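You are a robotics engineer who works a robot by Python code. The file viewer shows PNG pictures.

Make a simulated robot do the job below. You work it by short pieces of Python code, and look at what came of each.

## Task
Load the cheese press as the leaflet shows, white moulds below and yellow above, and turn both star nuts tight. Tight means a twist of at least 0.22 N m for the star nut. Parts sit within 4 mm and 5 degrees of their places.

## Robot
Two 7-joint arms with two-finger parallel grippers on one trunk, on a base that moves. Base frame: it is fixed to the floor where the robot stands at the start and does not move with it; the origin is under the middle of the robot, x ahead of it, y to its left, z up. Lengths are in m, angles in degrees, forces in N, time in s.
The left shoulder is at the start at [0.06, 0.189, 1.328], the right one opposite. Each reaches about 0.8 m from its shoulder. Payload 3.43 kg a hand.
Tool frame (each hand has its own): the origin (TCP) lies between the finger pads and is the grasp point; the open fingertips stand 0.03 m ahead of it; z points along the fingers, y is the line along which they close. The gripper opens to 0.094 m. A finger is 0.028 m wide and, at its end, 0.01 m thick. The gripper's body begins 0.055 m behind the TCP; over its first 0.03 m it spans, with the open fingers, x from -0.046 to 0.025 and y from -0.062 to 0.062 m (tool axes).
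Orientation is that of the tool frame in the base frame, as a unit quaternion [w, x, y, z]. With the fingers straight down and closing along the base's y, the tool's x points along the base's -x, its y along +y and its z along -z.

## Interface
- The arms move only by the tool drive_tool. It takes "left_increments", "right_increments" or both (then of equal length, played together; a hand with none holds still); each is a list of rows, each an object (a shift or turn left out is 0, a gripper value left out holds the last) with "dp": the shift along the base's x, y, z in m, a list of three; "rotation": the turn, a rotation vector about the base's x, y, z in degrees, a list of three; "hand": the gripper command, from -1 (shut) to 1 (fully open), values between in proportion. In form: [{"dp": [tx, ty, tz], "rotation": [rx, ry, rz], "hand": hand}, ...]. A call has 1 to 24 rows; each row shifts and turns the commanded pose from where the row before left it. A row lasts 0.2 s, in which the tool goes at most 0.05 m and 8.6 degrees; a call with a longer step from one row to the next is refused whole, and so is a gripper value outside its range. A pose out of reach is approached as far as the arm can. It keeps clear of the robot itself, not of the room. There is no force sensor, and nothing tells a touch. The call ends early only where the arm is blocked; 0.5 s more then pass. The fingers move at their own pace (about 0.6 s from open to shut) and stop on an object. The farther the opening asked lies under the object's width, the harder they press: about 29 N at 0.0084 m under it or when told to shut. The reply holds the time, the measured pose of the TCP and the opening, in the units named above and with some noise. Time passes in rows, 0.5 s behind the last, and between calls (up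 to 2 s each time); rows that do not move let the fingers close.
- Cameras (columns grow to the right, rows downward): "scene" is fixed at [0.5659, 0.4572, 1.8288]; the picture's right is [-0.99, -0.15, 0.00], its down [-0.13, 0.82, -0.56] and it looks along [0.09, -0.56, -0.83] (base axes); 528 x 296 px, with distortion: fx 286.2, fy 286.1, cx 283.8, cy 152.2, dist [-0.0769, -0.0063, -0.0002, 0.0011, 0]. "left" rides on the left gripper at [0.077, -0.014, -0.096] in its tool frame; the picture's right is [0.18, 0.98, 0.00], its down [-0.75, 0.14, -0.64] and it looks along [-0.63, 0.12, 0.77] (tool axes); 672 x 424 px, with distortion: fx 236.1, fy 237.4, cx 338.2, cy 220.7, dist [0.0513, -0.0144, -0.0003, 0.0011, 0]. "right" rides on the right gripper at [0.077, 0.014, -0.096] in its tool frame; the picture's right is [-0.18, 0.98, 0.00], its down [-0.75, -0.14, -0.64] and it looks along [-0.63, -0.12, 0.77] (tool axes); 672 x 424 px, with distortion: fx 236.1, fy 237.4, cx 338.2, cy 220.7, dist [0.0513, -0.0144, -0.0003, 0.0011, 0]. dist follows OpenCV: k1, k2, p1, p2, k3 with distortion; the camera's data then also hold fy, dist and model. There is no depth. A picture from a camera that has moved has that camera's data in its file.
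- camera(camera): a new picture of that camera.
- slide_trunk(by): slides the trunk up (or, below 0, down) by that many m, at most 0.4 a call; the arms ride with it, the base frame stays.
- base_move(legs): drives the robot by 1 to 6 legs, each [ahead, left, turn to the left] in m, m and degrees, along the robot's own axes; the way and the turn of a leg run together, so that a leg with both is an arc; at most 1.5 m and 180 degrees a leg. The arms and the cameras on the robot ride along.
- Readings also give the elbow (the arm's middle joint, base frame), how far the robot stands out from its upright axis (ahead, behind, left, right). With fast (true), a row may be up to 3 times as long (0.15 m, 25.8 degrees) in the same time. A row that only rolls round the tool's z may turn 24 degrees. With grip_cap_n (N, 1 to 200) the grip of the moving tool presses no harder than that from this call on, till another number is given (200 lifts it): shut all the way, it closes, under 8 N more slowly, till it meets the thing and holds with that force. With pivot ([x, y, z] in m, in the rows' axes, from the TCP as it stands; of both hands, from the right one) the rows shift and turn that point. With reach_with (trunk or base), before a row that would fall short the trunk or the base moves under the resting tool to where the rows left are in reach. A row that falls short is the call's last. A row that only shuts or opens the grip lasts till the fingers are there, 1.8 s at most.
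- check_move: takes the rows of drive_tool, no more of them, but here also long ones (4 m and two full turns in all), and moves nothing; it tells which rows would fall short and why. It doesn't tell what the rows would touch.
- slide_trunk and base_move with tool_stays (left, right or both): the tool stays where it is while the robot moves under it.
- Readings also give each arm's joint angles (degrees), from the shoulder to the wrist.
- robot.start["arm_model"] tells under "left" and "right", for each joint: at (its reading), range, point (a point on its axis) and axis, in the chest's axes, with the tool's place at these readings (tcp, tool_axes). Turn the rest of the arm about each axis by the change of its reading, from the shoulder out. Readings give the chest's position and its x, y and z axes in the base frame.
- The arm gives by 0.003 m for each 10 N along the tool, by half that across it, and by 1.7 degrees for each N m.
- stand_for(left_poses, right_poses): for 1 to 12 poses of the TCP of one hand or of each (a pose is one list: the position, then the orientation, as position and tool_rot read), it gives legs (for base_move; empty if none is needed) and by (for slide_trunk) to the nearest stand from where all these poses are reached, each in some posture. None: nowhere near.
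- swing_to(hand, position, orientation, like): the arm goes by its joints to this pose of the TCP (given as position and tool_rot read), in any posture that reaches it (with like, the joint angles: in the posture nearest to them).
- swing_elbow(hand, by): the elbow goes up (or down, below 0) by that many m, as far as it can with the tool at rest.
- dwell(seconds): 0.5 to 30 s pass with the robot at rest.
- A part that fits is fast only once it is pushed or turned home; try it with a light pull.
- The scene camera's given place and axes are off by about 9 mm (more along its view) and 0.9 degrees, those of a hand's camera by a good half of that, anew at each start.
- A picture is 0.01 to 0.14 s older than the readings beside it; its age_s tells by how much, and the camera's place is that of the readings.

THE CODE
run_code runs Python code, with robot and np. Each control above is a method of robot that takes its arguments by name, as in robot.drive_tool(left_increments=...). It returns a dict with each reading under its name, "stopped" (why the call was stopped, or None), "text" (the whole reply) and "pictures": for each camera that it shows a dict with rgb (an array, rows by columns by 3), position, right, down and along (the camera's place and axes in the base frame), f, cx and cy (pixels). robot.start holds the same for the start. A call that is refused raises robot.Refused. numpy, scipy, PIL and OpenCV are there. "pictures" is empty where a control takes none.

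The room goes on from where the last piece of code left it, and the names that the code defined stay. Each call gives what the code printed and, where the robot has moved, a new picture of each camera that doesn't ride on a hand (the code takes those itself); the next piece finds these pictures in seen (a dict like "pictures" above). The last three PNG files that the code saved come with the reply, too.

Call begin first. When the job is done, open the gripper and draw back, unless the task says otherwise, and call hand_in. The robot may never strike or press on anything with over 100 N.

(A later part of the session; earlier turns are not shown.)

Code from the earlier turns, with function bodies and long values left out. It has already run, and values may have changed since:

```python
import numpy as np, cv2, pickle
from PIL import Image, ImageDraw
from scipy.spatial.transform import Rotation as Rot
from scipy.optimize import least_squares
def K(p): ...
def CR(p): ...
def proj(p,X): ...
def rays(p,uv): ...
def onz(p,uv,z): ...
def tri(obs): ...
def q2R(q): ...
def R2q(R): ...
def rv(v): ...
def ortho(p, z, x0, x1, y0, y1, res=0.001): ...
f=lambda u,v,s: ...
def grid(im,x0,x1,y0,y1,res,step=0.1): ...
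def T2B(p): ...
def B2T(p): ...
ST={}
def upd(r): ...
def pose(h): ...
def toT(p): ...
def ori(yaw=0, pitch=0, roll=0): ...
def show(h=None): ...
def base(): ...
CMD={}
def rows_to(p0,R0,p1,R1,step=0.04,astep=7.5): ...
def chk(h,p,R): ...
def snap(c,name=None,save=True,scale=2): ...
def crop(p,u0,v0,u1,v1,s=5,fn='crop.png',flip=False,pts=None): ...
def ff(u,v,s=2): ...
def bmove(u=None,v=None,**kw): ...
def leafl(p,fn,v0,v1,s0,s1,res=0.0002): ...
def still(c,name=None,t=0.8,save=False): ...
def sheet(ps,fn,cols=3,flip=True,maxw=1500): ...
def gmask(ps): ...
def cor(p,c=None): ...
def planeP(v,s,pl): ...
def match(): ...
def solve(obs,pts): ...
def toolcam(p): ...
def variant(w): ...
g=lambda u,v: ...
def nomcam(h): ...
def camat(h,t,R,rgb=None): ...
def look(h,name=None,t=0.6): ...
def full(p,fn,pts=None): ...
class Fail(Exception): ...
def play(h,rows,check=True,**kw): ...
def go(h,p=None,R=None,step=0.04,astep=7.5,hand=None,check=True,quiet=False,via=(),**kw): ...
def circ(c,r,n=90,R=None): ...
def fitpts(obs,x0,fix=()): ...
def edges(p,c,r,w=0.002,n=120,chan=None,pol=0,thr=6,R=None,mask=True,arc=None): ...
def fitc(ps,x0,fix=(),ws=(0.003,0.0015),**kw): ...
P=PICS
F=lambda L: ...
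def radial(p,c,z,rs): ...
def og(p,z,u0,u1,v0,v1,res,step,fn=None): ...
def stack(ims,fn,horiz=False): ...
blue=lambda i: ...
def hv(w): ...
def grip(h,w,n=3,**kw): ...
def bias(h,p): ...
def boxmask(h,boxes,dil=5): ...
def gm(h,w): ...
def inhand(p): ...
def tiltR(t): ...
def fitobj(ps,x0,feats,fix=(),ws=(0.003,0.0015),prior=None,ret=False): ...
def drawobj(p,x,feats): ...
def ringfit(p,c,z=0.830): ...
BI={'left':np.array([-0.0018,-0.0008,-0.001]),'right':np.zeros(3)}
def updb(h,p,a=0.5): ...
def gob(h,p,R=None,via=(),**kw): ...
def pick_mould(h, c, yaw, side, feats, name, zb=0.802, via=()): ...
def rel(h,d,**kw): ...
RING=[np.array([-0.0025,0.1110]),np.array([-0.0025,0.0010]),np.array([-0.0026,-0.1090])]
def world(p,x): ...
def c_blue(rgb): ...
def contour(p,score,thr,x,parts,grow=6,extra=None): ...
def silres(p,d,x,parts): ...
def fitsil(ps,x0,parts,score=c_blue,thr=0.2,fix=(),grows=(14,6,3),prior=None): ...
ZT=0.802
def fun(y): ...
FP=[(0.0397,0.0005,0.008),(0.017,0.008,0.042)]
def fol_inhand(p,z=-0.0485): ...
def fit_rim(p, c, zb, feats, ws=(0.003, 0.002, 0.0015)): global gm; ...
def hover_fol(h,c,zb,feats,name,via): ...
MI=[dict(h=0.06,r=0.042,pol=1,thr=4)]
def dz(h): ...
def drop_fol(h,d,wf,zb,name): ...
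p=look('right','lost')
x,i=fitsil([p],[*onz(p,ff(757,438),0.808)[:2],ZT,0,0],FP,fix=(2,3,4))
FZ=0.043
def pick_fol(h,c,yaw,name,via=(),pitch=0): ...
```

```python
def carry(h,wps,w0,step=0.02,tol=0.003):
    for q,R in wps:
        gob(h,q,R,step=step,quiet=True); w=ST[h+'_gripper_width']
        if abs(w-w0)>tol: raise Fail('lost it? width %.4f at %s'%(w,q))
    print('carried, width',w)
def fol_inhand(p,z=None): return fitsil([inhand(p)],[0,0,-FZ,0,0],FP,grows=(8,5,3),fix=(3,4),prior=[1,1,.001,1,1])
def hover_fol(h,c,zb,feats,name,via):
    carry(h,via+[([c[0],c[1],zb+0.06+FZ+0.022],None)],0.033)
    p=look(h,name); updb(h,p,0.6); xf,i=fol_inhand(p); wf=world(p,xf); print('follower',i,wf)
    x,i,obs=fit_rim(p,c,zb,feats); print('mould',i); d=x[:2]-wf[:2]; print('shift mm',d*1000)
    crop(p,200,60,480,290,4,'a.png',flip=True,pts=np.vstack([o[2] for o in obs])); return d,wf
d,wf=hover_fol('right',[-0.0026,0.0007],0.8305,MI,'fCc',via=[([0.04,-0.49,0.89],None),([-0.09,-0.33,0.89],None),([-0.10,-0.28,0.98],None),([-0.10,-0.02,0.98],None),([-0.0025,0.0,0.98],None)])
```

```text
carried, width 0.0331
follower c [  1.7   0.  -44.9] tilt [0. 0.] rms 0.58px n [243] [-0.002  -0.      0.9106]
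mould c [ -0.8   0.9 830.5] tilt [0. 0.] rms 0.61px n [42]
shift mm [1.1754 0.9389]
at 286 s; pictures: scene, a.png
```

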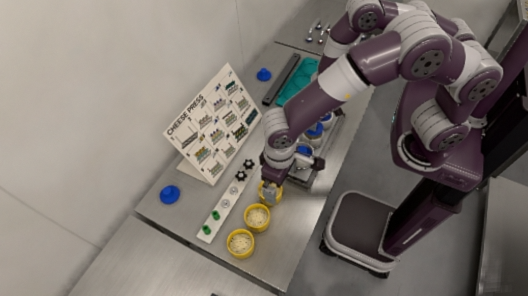

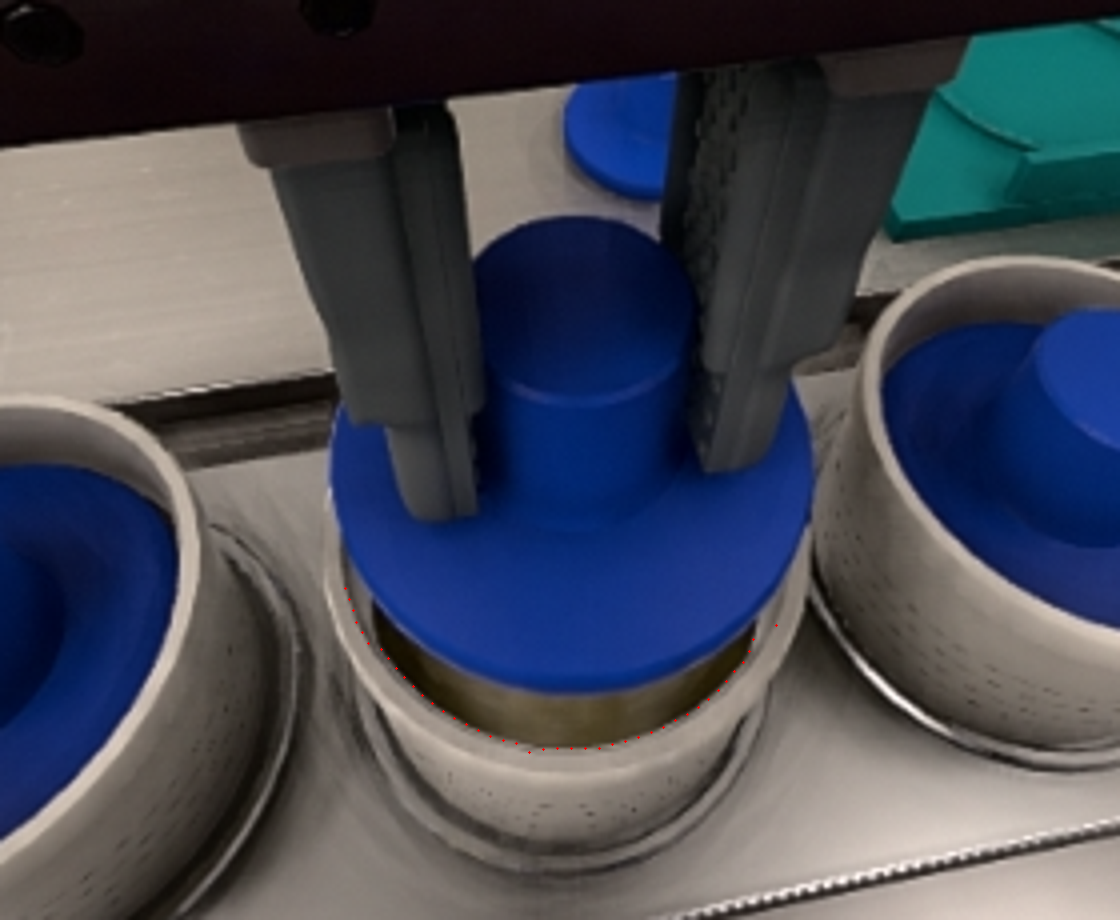

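```python
def drop_fol(h,d,wf,zb,name):
    assert np.linalg.norm(d)<0.004
    rel(h,[d[0],d[1],0],quiet=True); D=wf[2]-(zb+0.0335)
    rel(h,[0,0,-0.028],step=0.008,quiet=True); e=dz(h)
    if e>0.0035: raise Fail('rim contact')
    rel(h,[0,0,-(D-0.028)],step=0.005,quiet=True); e=dz(h)
    if e>0.005: raise Fail('early contact')
    grip(h,0.042,2); rel(h,[0,0,0.075],step=0.02,quiet=True)
    p=look(h,name); crop(p,240,60,440,250,4,'b.png',flip=True)
drop_fol('right',d*0.7,wf,0.8305,'fCd')
go('right',[-0.01,0.0,1.02],hand=1,quiet=True); p=look('right','fall'); full(p,'c.png')
for c in RING: print(fitobj([p],[*c,0.8305,0,0],MI+[dict(h=0.0765,r=0.0165,pol=0,thr=3)],fix=(3,4))[1])
```

```text
rel. err mm [-1.7 -0.1  1. ] z 0.9285
   rel. err mm [-1.3  0.2  0.8] z 0.9097
width 0.0419
c [ -1.8 113.8 831.4] tilt [0. 0.] rms 0.53px n [100, 97]
c [ -2.3   1.8 831.9] tilt [0. 0.] rms 0.43px n [120, 120]
c [  -3.2 -106.3  831.3] tilt [0. 0.] rms 0.35px n [103, 120]
at 294 s; pictures: scene, b.png, c.png
```

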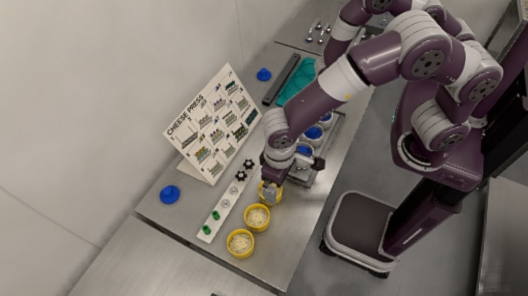

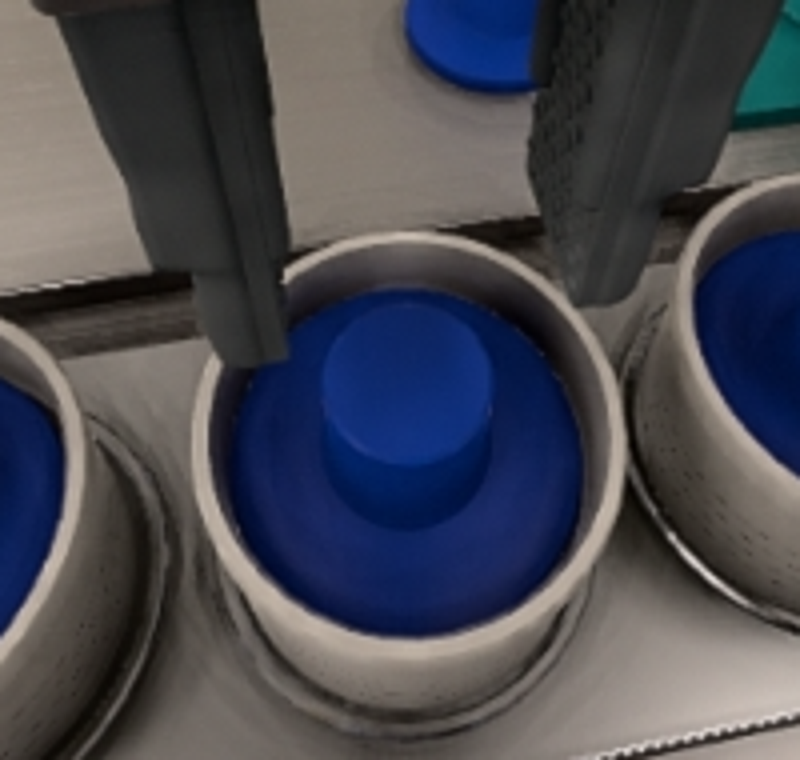

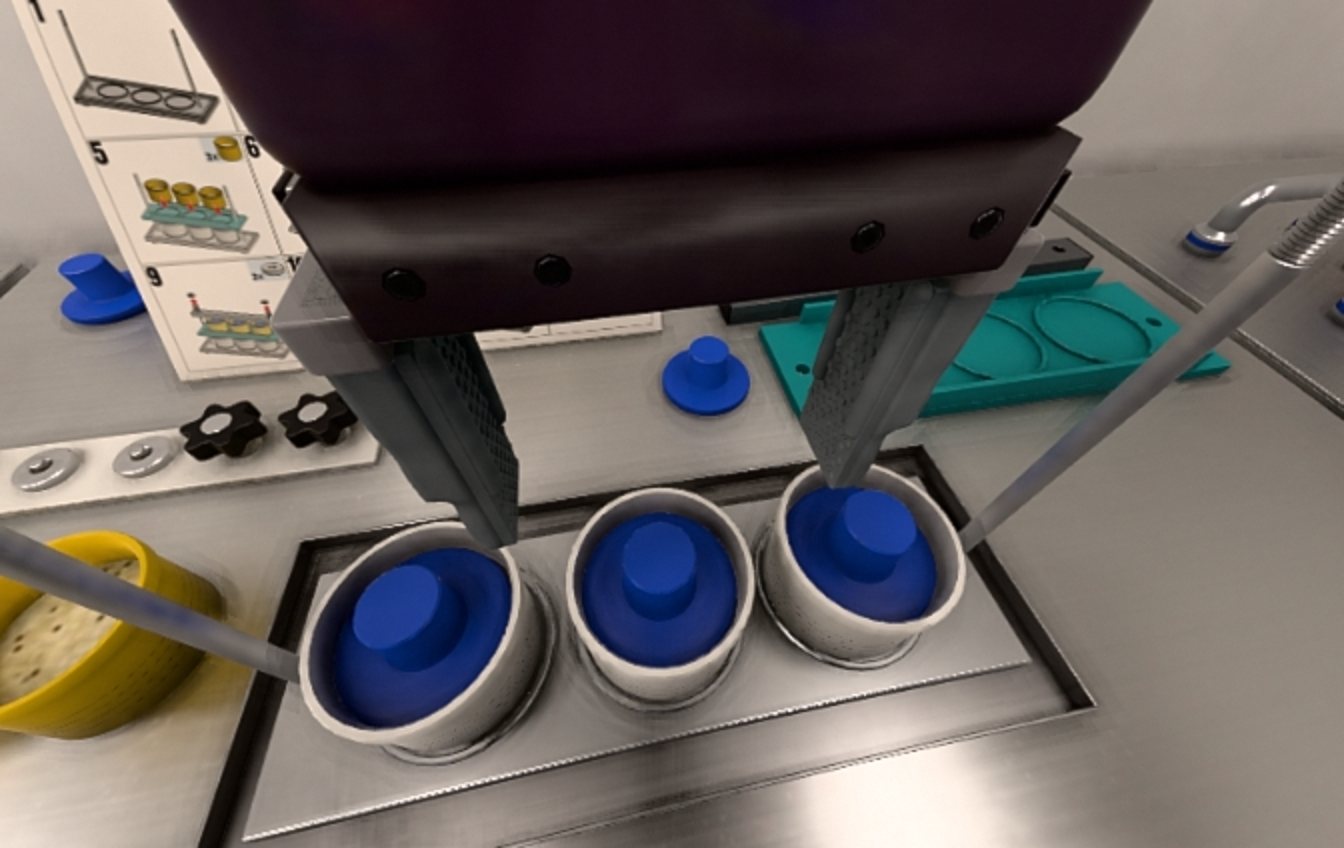

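```python
go('right',[-0.02,-0.02,1.14],quiet=True)
rp=[]
for nm,q,yaw in[('rR1',[-0.0025,-0.179,1.135],0),('rR2',[-0.0025,-0.179,1.135],-90),('rR3',[-0.0025,-0.179,1.135],90),('rL1',[-0.0025,0.181,1.135],90),('rL2',[-0.0025,0.181,1.135],0)]:
    go('right',q,ori(yaw,0),quiet=True); p=look('right',nm); print(nm,bias('right',p))
    rp.append(crop(p,310,130,400,220,5,None,flip=True))
stack(rp[:3],'a.png',True); stack(rp[3:],'b.png',True)
```

```text
rR1 (array([ 0.0002, -0.0008,  0.0001]), array([-0.4245, -0.0901,  0.1605]))
rR2 (array([ 0.0005,  0.0004, -0.0008]), array([-0.2088,  0.0112,  0.2082]))
rR3 (array([-0.0001, -0.0008,  0.0003]), array([0.1577, 0.0647, 0.19  ]))
rL1 (array([-0.0015,  0.0001,  0.0011]), array([ 0.2221, -0.0068,  0.1516]))
rL2 (array([ 0.0009, -0.0003, -0.0004]), array([-0.4591, -0.1306, -0.0209]))
at 313 s; pictures: scene, a.png, b.png
```

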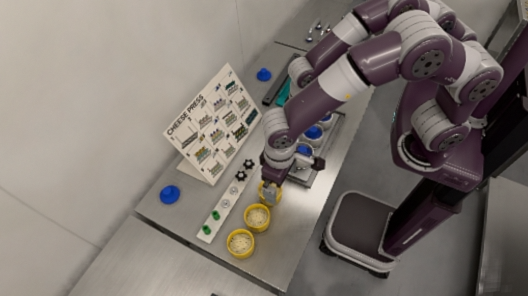

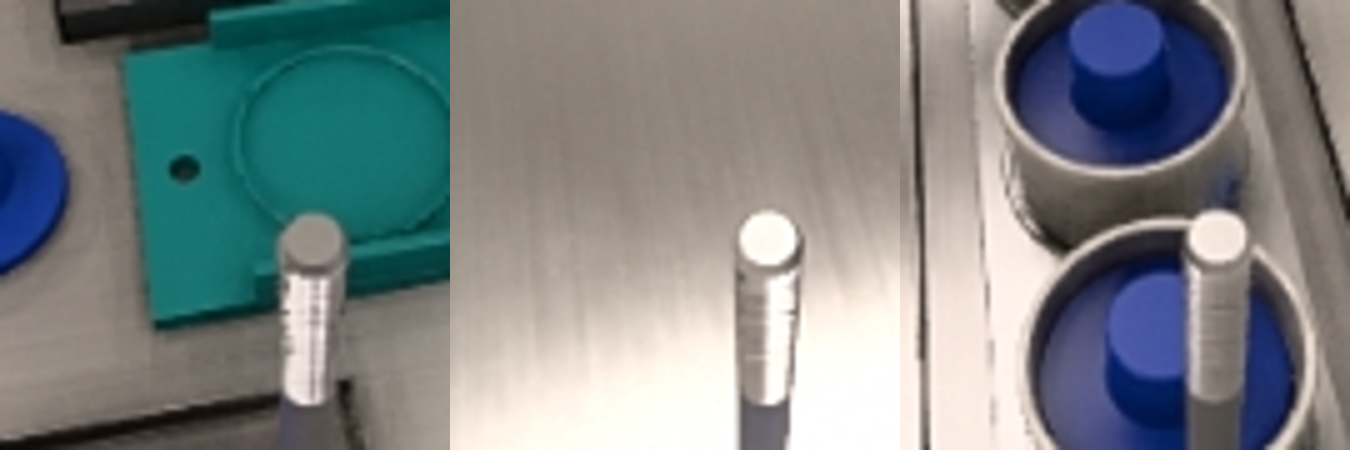

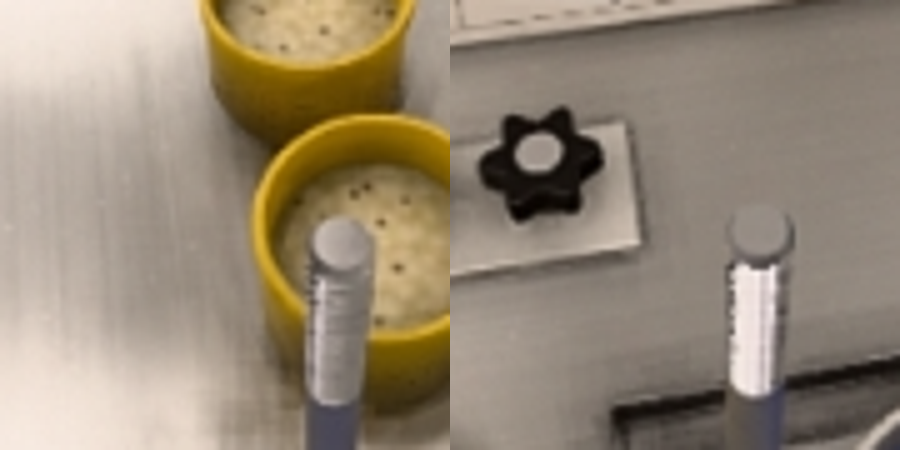

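```python
def fc(u,v,u0,v0,u1,v1,s): return (u1-1-((u+.5)/s-.5), v1-1-((v+.5)/s-.5))
g=lambda u,v: fc(u,v,310,130,400,220,5)
XR=tri([(P['rR1'],g(313,239)),(P['rR2'],g(770-450,237)),(P['rR3'],g(1217-900,236))]); print(XR)
XL=tri([(P['rL1'],g(341,243)),(P['rL2'],g(761-450,231))]); print(XL)
print('thread end',tri([(P['rR1'],g(308,383)),(P['rR2'],g(764-450,381)),(P['rR3'],g(1215-900,381))]))
print('diam',np.linalg.norm(onz(P['rR1'],g(278,246),XR[0][2]-.001)-onz(P['rR1'],g(347,246),XR[0][2]-.001)))
go('right',[0.0,0.0,1.15],quiet=True)
go('right',[0.14,-0.2,0.93],ori(0,0),via=[([0.12,-0.1,1.15],None),([0.14,-0.2,1.14],None)],quiet=True) if False else None
print(chk('right',[0.125,-0.345,0.86],ori(90,0)))
```

```text
(array([-0.0023, -0.1791,  1.087 ]), [array([ 0.6, -0.5]), array([0.1, 0.6]), array([-0.3, -0.1])])
(array([-0.0005,  0.1809,  1.087 ]), [array([-0.2,  0.2]), array([-0.2, -0.3])])
thread end (array([-0.0021, -0.1792,  1.0369]), [array([ 0.4, -0.3]), array([-0.1,  0.4]), array([-0.4, -0.1])])
diam 0.009683331422293585
right [-0.0042  0.0009  1.1507] yaw/pitch/roll [ 0.2  0.1 -0.1] w 0.0937 j [-28  33   9 103   0  34  28] t 314.1
   err mm [-4.2  0.9  0.7] deg 0.2
every row is in reach
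at 314 s; pictures: scene
```

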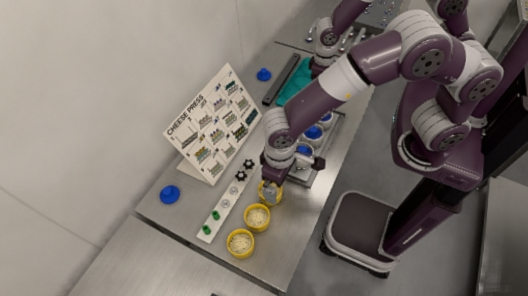

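```python
go('right',[0.13,-0.25,0.92],ori(60,0),via=[([0.05,-0.3,1.15],ori(60,0)),([0.12,-0.28,1.05],None)],quiet=True)
full(look('right','pl1'),'a.png')
go('right',[0.12,-0.345,0.93],ori(0,0),quiet=True); full(look('right','pl2'),'b.png')
go('right',[0.11,-0.44,0.92],ori(-50,0),quiet=True); full(look('right','pl3'),'c.png')
```

```text
at 325 s; pictures: scene, a.png, b.png, c.png
```

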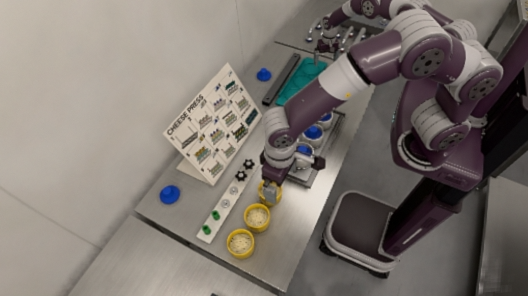

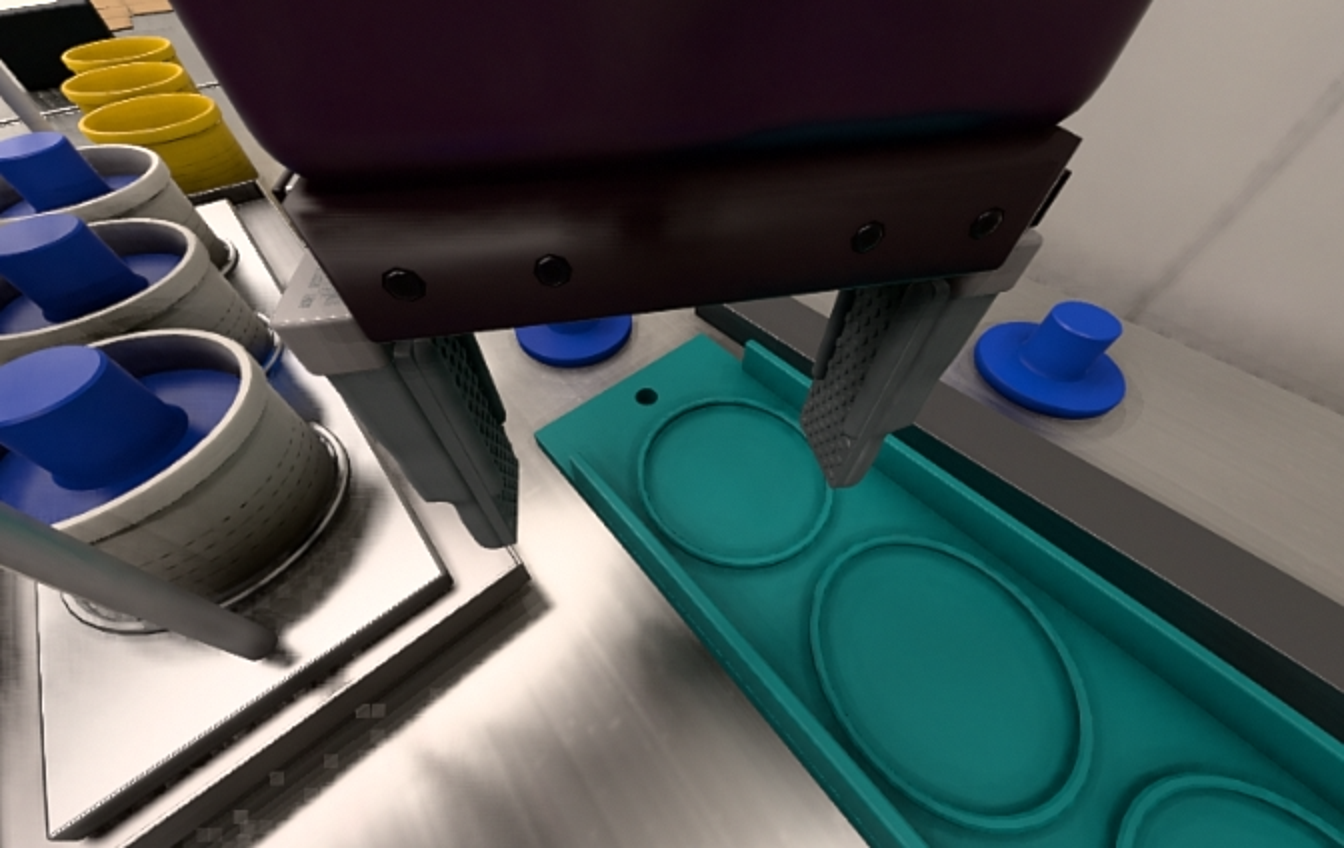

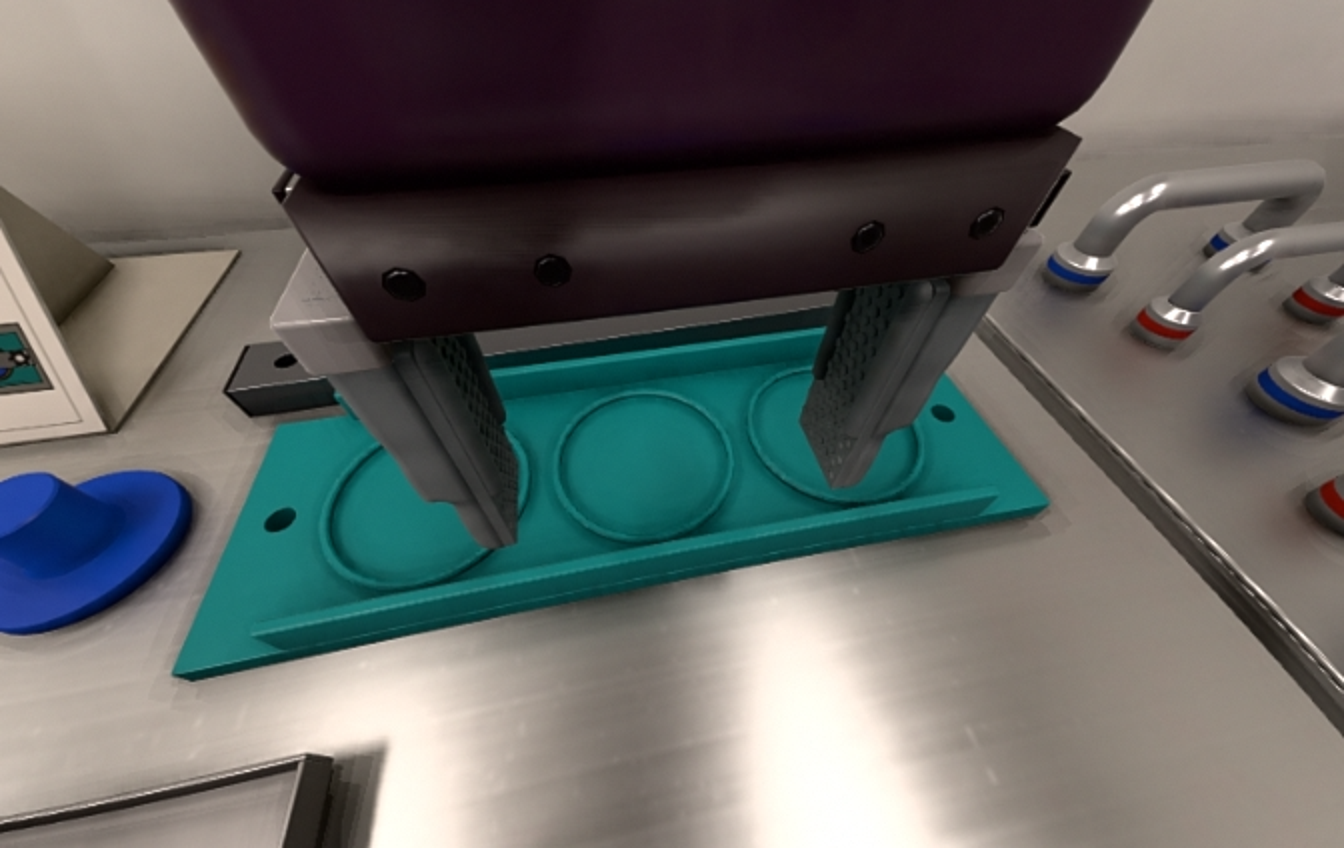

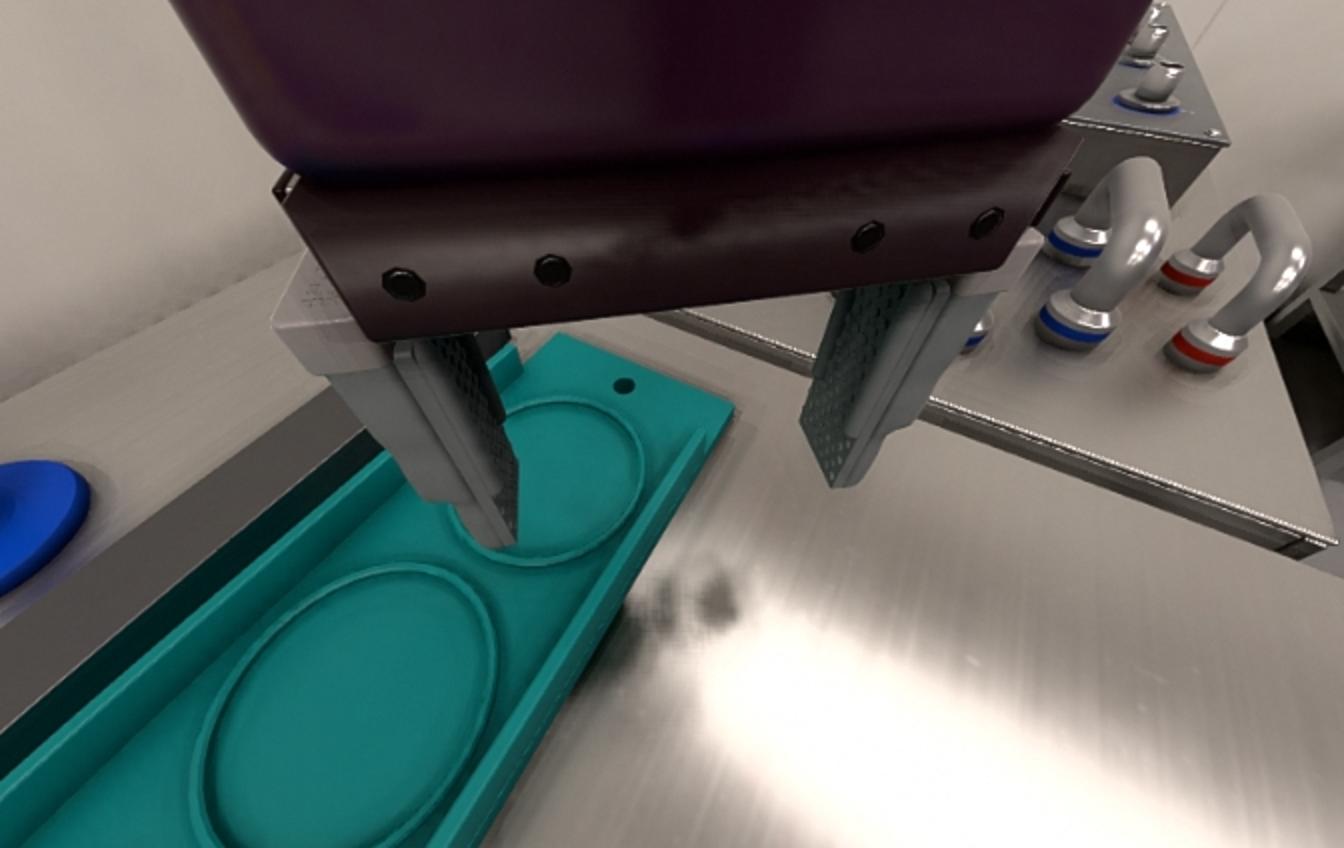

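```python
T=lambda *a: tri([(P[n],ff(*b)) for n,b in zip(a[::2],a[1::2])])
print('holeL',T('pl1',(646,396),'pl2',(279,519),'s3',(333,497),'s2',(465,675)))
print('holeR',T('pl3',(623,385),'pl2',(942,413),'s3',(769,427),'s2',(898,625)))
print('FL top',T('pl1',(535,435),'pl2',(172,674))); print('FL bottom',onz(P['pl2'],ff(192,680),0.802))
print('FR top',T('pl3',(734,407),'pl2',(1048,502)))
print('BL top',T('pl1',(702,335),'pl2',(278,425))); print('BR',onz(P['pl3'],ff(559,332),0.811))
print('rail FL top front',T('pl1',(570,459),'pl2',(251,636)),'rail FR top front',T('pl3',(706,433),'pl2',(998,494)))
print('holeL r',fitc([P['pl1'],P['pl2']],[0.1856,-0.165,0.811,0.0065],pol=1,ws=(0.003,0.002,0.0015),n=40))
print('holeR r',fitc([P['pl3'],P['pl2']],[0.1875,-0.525,0.811,0.0065],pol=1,ws=(0.003,0.002,0.0015),n=40))
pp=[P['pl1'],P['pl2'],P['pl3']]
for v in(-0.235,-0.345,-0.455):
    print(fitc(pp,[0.1865,v,0.814,0.0462],pol=1,ws=(0.002,0.0015),thr=2),fitc(pp,[0.1865,v,0.814,0.049],pol=-1,ws=(0.002,0.0015),thr=2))
stack([og(P[n],0.827,0.11,0.15,-0.53,-0.16,0.00025,0.01) for n in('pl1','pl2','pl3','s2')],'a.png')
```

```text
holeL (array([ 0.185 , -0.1658,  0.8143]), [array([ 0.5, -0.3]), array([-0.9,  0.3]), array([0.5, 0.2]), array([-0.1,  0.1])])
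holeR (array([ 0.1883, -0.5255,  0.8104]), [array([-0.3, -0.8]), array([-0.4,  0.5]), array([ 0.5, -0.3]), array([-0.5,  0.5])])
FL top (array([ 0.1234, -0.1438,  0.8094]), [array([0.6, 0.5]), array([-1.6,  0.4])])
FL bottom [ 0.1221 -0.1454  0.802 ]
FR top (array([ 0.1228, -0.5402,  0.8146]), [array([ 0.2, -0.1]), array([-0.3, -0.1])])
BL top (array([ 0.2477, -0.1467,  0.8137]), [array([0.7, 0.4]), array([-1.3,  0.2])])
BR [ 0.2514 -0.5451  0.811 ]
rail FL top front (array([ 0.1237, -0.1841,  0.8308]), [array([0.6, 0.5]), array([-1.3,  0.4])]) rail FR top front (array([ 0.1239, -0.5032,  0.8322]), [array([ 0.1, -0. ]), array([-0.1, -0. ])])
holeL r (array([ 0.1896, -0.1603,  0.8068,  0.0067]), np.float64(0.34), [40, 40])
holeR r (array([ 0.1936, -0.5328,  0.8016,  0.0068]), np.float64(0.21), [40, 34])
(array([ 0.1161, -0.2823,  0.9437,  0.0176]), np.float64(0.71), [96, 15]) (array([ 0.0693, -0.3397,  1.0214,  0.0292]), np.float64(1.04), [5, 15, 6])
(array([ 0.1878, -0.3444,  0.8147,  0.0462]), np.float64(0.52), [120, 119, 97]) (array([ 0.1877, -0.3441,  0.8149,  0.049 ]), np.float64(0.62), [91, 120, 62])
(array([ 0.1888, -0.4561,  0.8131,  0.0464]), np.float64(0.43), [31, 79, 77]) (array([ 0.1884, -0.4553,  0.8141,  0.0491]), np.float64(0.53), [31, 87, 61])
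at 325 s; pictures: a.png
```

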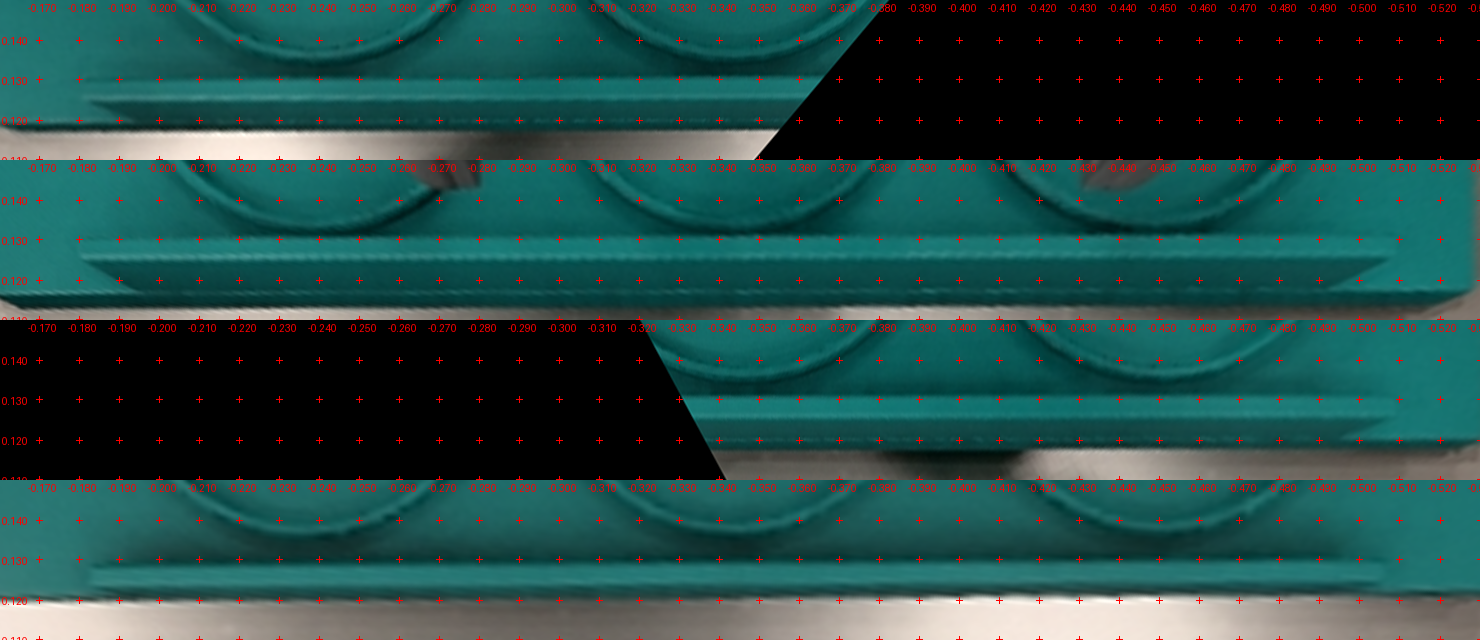

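```python
YP=90.3
gob('right',[0.1268,-0.345,0.875],ori(YP,0),via=[([0.11,-0.36,0.92],ori(YP,0))],hand=hv(0.024),quiet=True)
p=look('right','pl4'); updb('right',p,0.6); print(bias('right',p),p['tcp'])
print(fitc([p],[0.1877,-0.345,0.8147,0.0462],fix=(2,3),pol=1,ws=(0.002,0.0015),thr=2,mask=gm('right',p['w'])),fitc([p],[0.1870,-0.235,0.8147,0.0462],fix=(2,3),pol=1,ws=(0.002,0.0015),thr=2,mask=gm('right',p['w'])))
og(p,0.832,0.10,0.16,-0.43,-0.25,0.00015,0.01,'a.png'); full(p,'b.png')
```

```text
(array([-0.0003,  0.0009,  0.0007]), array([ 0.3209, -0.1161, -0.001 ])) [ 0.1256 -0.3438  0.8762]
(array([ 0.1878, -0.3437,  0.8147,  0.0462]), np.float64(0.25), [87]) (array([ 0.1872, -0.2312,  0.8147,  0.0462]), np.float64(0.37), [20])
at 330 s; pictures: scene, a.png, b.png
```

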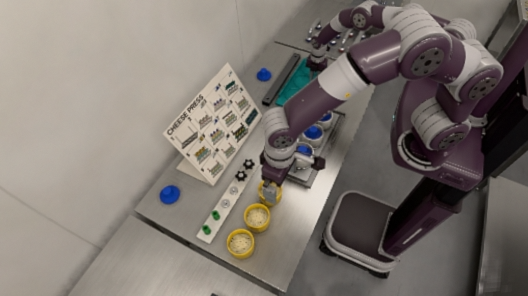

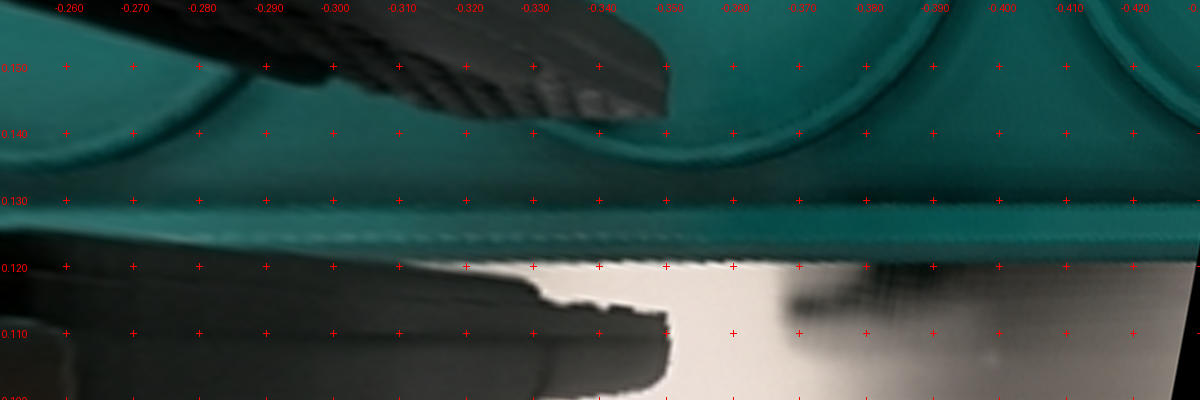

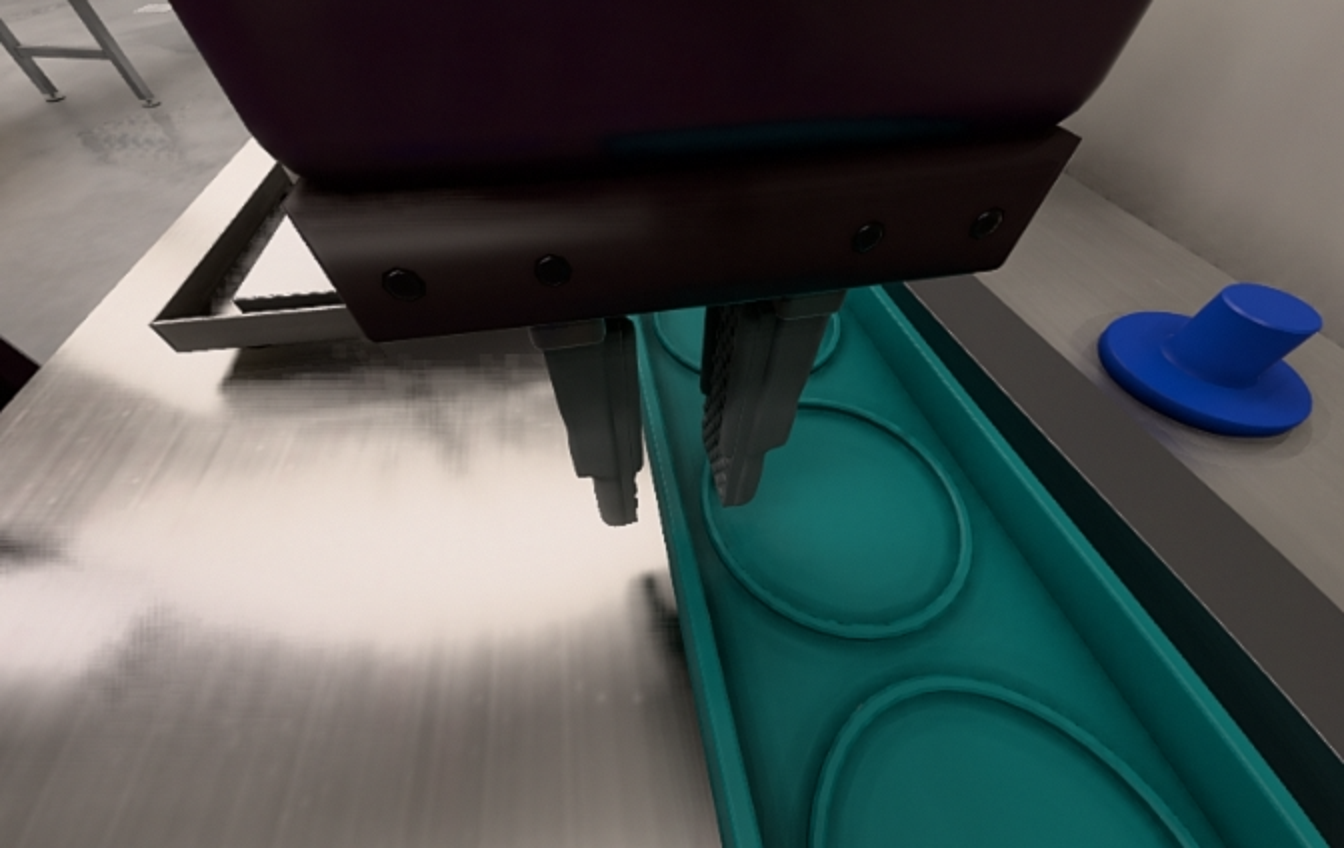

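```python
rel('right',[0.0008,-0.0004,-0.0295],step=0.01,quiet=True); dz('right')
p0=look('right','pl5')
grip('right',0.012,2); grip('right',0,3)
p1=look('right','pl6')
rel('right',[0,0,0.012],step=0.003,quiet=True); dz('right')
p2=look('right','pl7'); print(p2['w'])
PRF=[dict(h=0,r=0.0462,pol=1,thr=2)]
for q in(p0,p1,p2): print(fitobj([inhand(q)],[0,-0.0612,-0.032,0,0],PRF,ws=(0.003,0.002,0.0015))[1])
stack([crop(q,100,0,420,290,2,None,flip=True) for q in(p1,p2)],'a.png',True)
```

```text
rel. err mm [-0.1  1.6  1.8] z 0.848
width 0.0125
width 0.0058
   rel. err mm [-2.1 -0.6 -0.1] z 0.8581
0.0058
c [  0.4 -62.6 -34.1] tilt [-0.5 -0.2] rms 0.25px n [79]
c [ -0.6 -60.7 -30.8] tilt [0.9 0.2] rms 0.40px n [89]
c [ -0.6 -60.5 -31.3] tilt [1.4 0.3] rms 0.39px n [87]
at 336 s; pictures: scene, a.png
```

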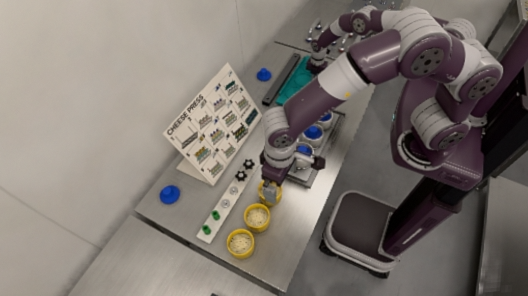

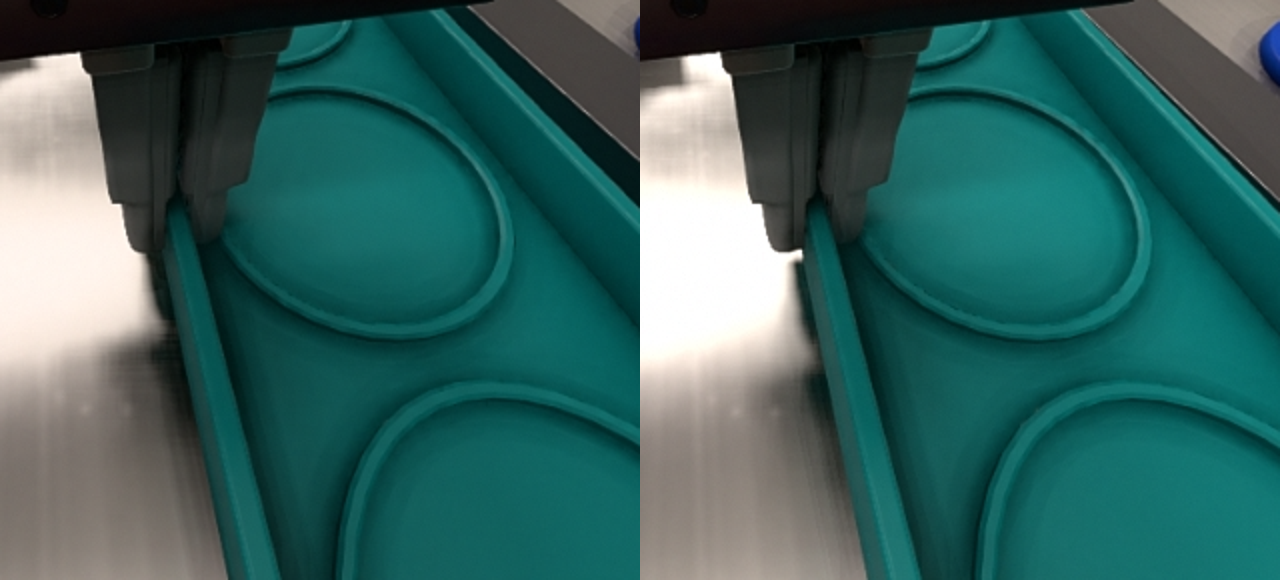

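```python
for q,o in[([0.06,0.15,1.23],(-90,15)),([0.05,0.16,1.21],(-90,15)),([0.06,0.15,1.23],(-75,15))]: print(chk('left',q,ori(*o))[:200])
go('left',[0.05,0.16,1.21],ori(-90,15))
po=look('left','ob1'); full(po,'a.png',pts=proj(po,[XR[0],XL[0]]))
```

```text
every row is in reach
every row is in reach
every row is in reach
left [0.0482 0.157  1.2078] yaw/pitch/roll [-90.2  15.1  -0.1] w 0.0937 j [   3   11   43   77   19   52 -106] t 339.5
   err mm [-1.8 -3.  -2.2] deg 0.2
at 340 s; pictures: scene, a.png
```

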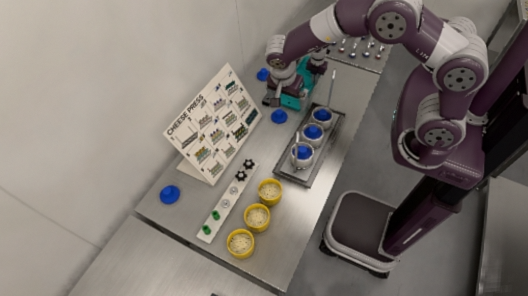

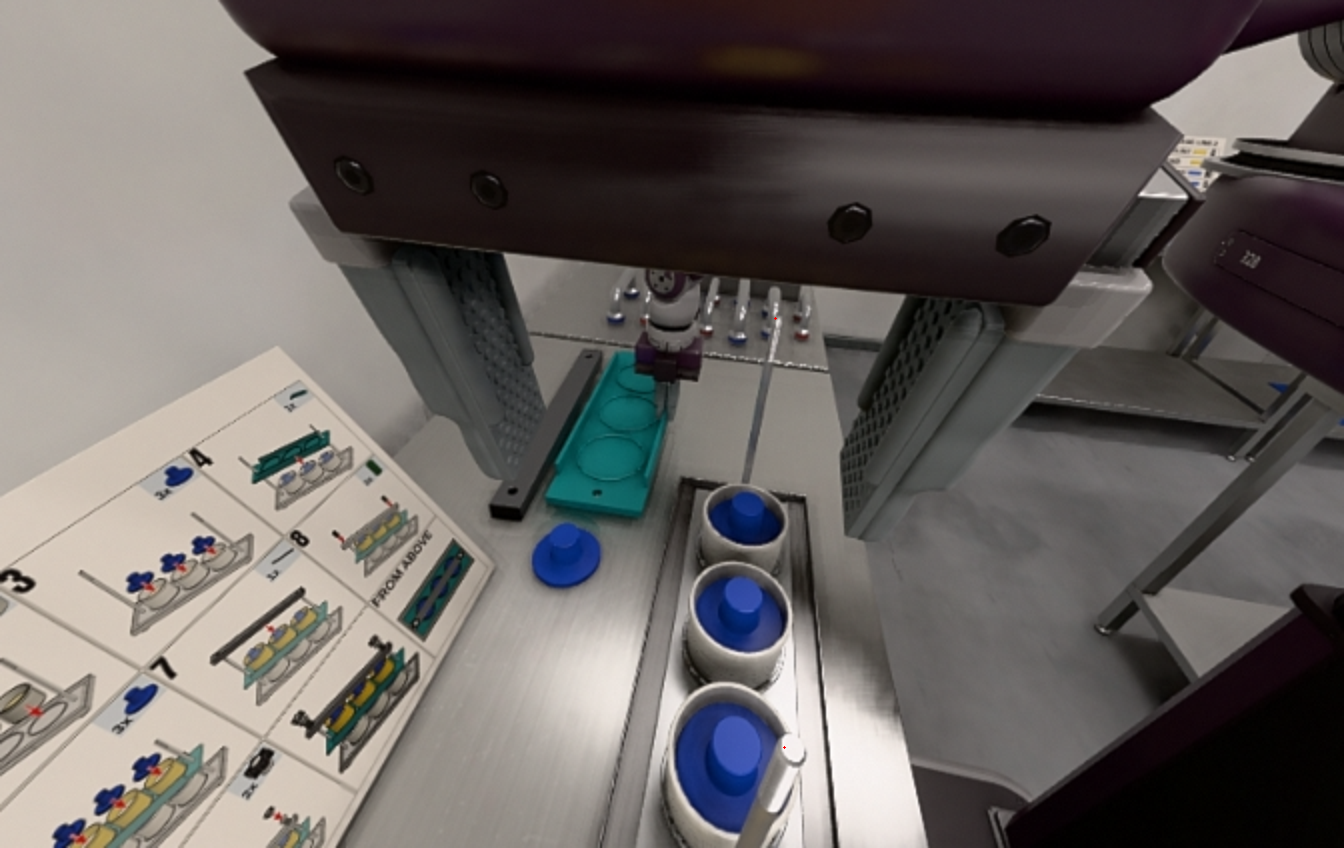

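```python
print(bias('left',po),po['position'])
stack([crop(po,250,25,300,75,12,None,flip=True),crop(po,260,235,310,285,12,None,flip=True)],'a.png',True)
print(proj(po,[XR[0],XL[0]]))
for c in RING: print(fitobj([po],[*c,0.8305,0,0],MI,fix=(2,3,4),ws=(0.004,0.003,0.002))[1])
```

```text
(array([-0.0033, -0.0015, -0.0012]), array([-0.0874,  0.1273, -0.2462])) [0.0367 0.2574 1.2787]
[[284.0922 264.6345]
 [279.4318  50.2465]]
c [ -3.4 112.9 830.5] tilt [0. 0.] rms 0.20px n [102]
c [ -3.9   1.4 830.5] tilt [0. 0.] rms 0.13px n [120]
c [  -4.7 -106.5  830.5] tilt [0. 0.] rms 0.20px n [120]
at 340 s; pictures: a.png
```

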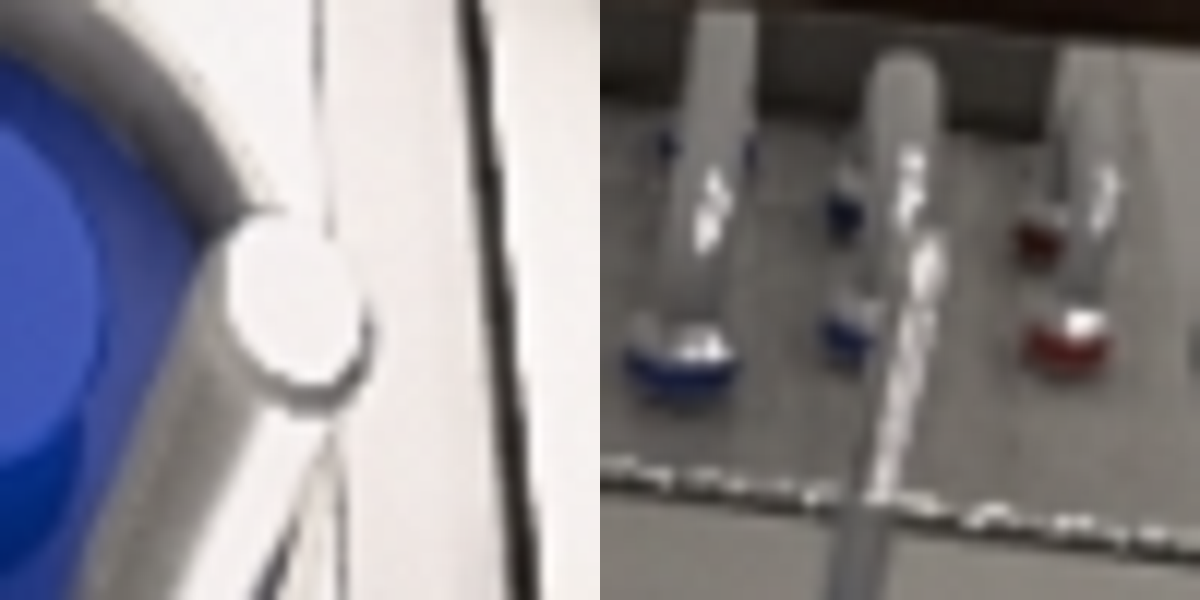

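```python
oL=onz(po,fc(293,300,250,25,300,75,12),1.087); oR=onz(po,fc(312,240,260,235,310,285,12),1.087); oR2=onz(po,fc(266,500,260,235,310,285,12),1.037); print(oL,oR,oR2)
def fitplate(p,x0,ws=(0.003,0.002,0.0015),vs=(-0.11,0,0.11)):
    # x: centre of the middle ring top, rotvec; plate long axis = local y
    x=np.array(x0,float); m=gm(p['cam'],p['w'])
    for w in ws:
        R=Rot.from_rotvec(x[3:]).as_matrix(); obs=[]
        for v in vs:
            e=edges(p,x[:3]+R[:,1]*v,0.0462,w,R=R,mask=m,pol=1,thr=2,n=180)
            if len(e)>5: obs.append((v,rays(p,e)))
        def fun(z):
            R=Rot.from_rotvec(z[3:]).as_matrix(); o=R.T@(p['position']-z[:3]); r=[]
            for v,d in obs:
                dd=d@R; t=-o[2]/dd[:,2]; Q=(o+dd*t[:,None])[:,:2]-[0,v]; rr=np.linalg.norm(Q,axis=1)
                r.append((rr-0.0462)/np.sqrt(1+((Q/rr[:,None]*dd[:,:2]).sum(1)/dd[:,2])**2)/t*236)
            return np.concatenate(r)
        s=least_squares(fun,x,x_scale=[.001]*3+[.02]*3,loss='soft_l1',f_scale=.4); x=s.x
    return x,'c %s rot %s rms %.2f n %s'%(np.round(x[:3]*1000,1),np.round(np.degrees(x[3:]),2),np.sqrt(np.mean(s.fun**2)),[len(o[1]) for o in obs])
def plate_in_hand(p):
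    q=camat('right',np.zeros(3),ori(90,0),p['rgb']); q['w']=p['w']; return fitplate(q,[0.0605,0,-0.031,0,0.02,0])
for n in('pl5','pl6','pl7'): print(n,plate_in_hand(P[n])[1])
carry('right',[([0.12,-0.345,0.88],None),([0.10,-0.345,1.0],None),([0.085,-0.33,1.155],None)],0.0058,step=0.015,tol=0.002)
p=look('right','pl8'); print(plate_in_hand(p)[1]); full(look('left','ob2'),'a.png')
```

```text
[-0.0035  0.1807  1.087 ] [-0.0036 -0.1787  1.087 ] [-0.0048 -0.1826  1.037 ]
pl5 c [ 58.6  -1.6 -27.9] rot [-0.79  2.62 -0.24] rms 0.49 n [71, 116]
pl6 c [ 59.5  -1.5 -28.8] rot [-0.56  2.11 -0.09] rms 0.50 n [72, 132, 15]
pl7 c [ 59.2  -1.5 -29.1] rot [-0.67  2.65 -0.09] rms 0.49 n [72, 127, 16]
carried, width 0.0058
c [ 63.1  -0.4 -39.5] rot [ 1.23 -7.01 -0.02] rms 0.80 n [60, 82]
at 348 s; pictures: scene, a.png
```

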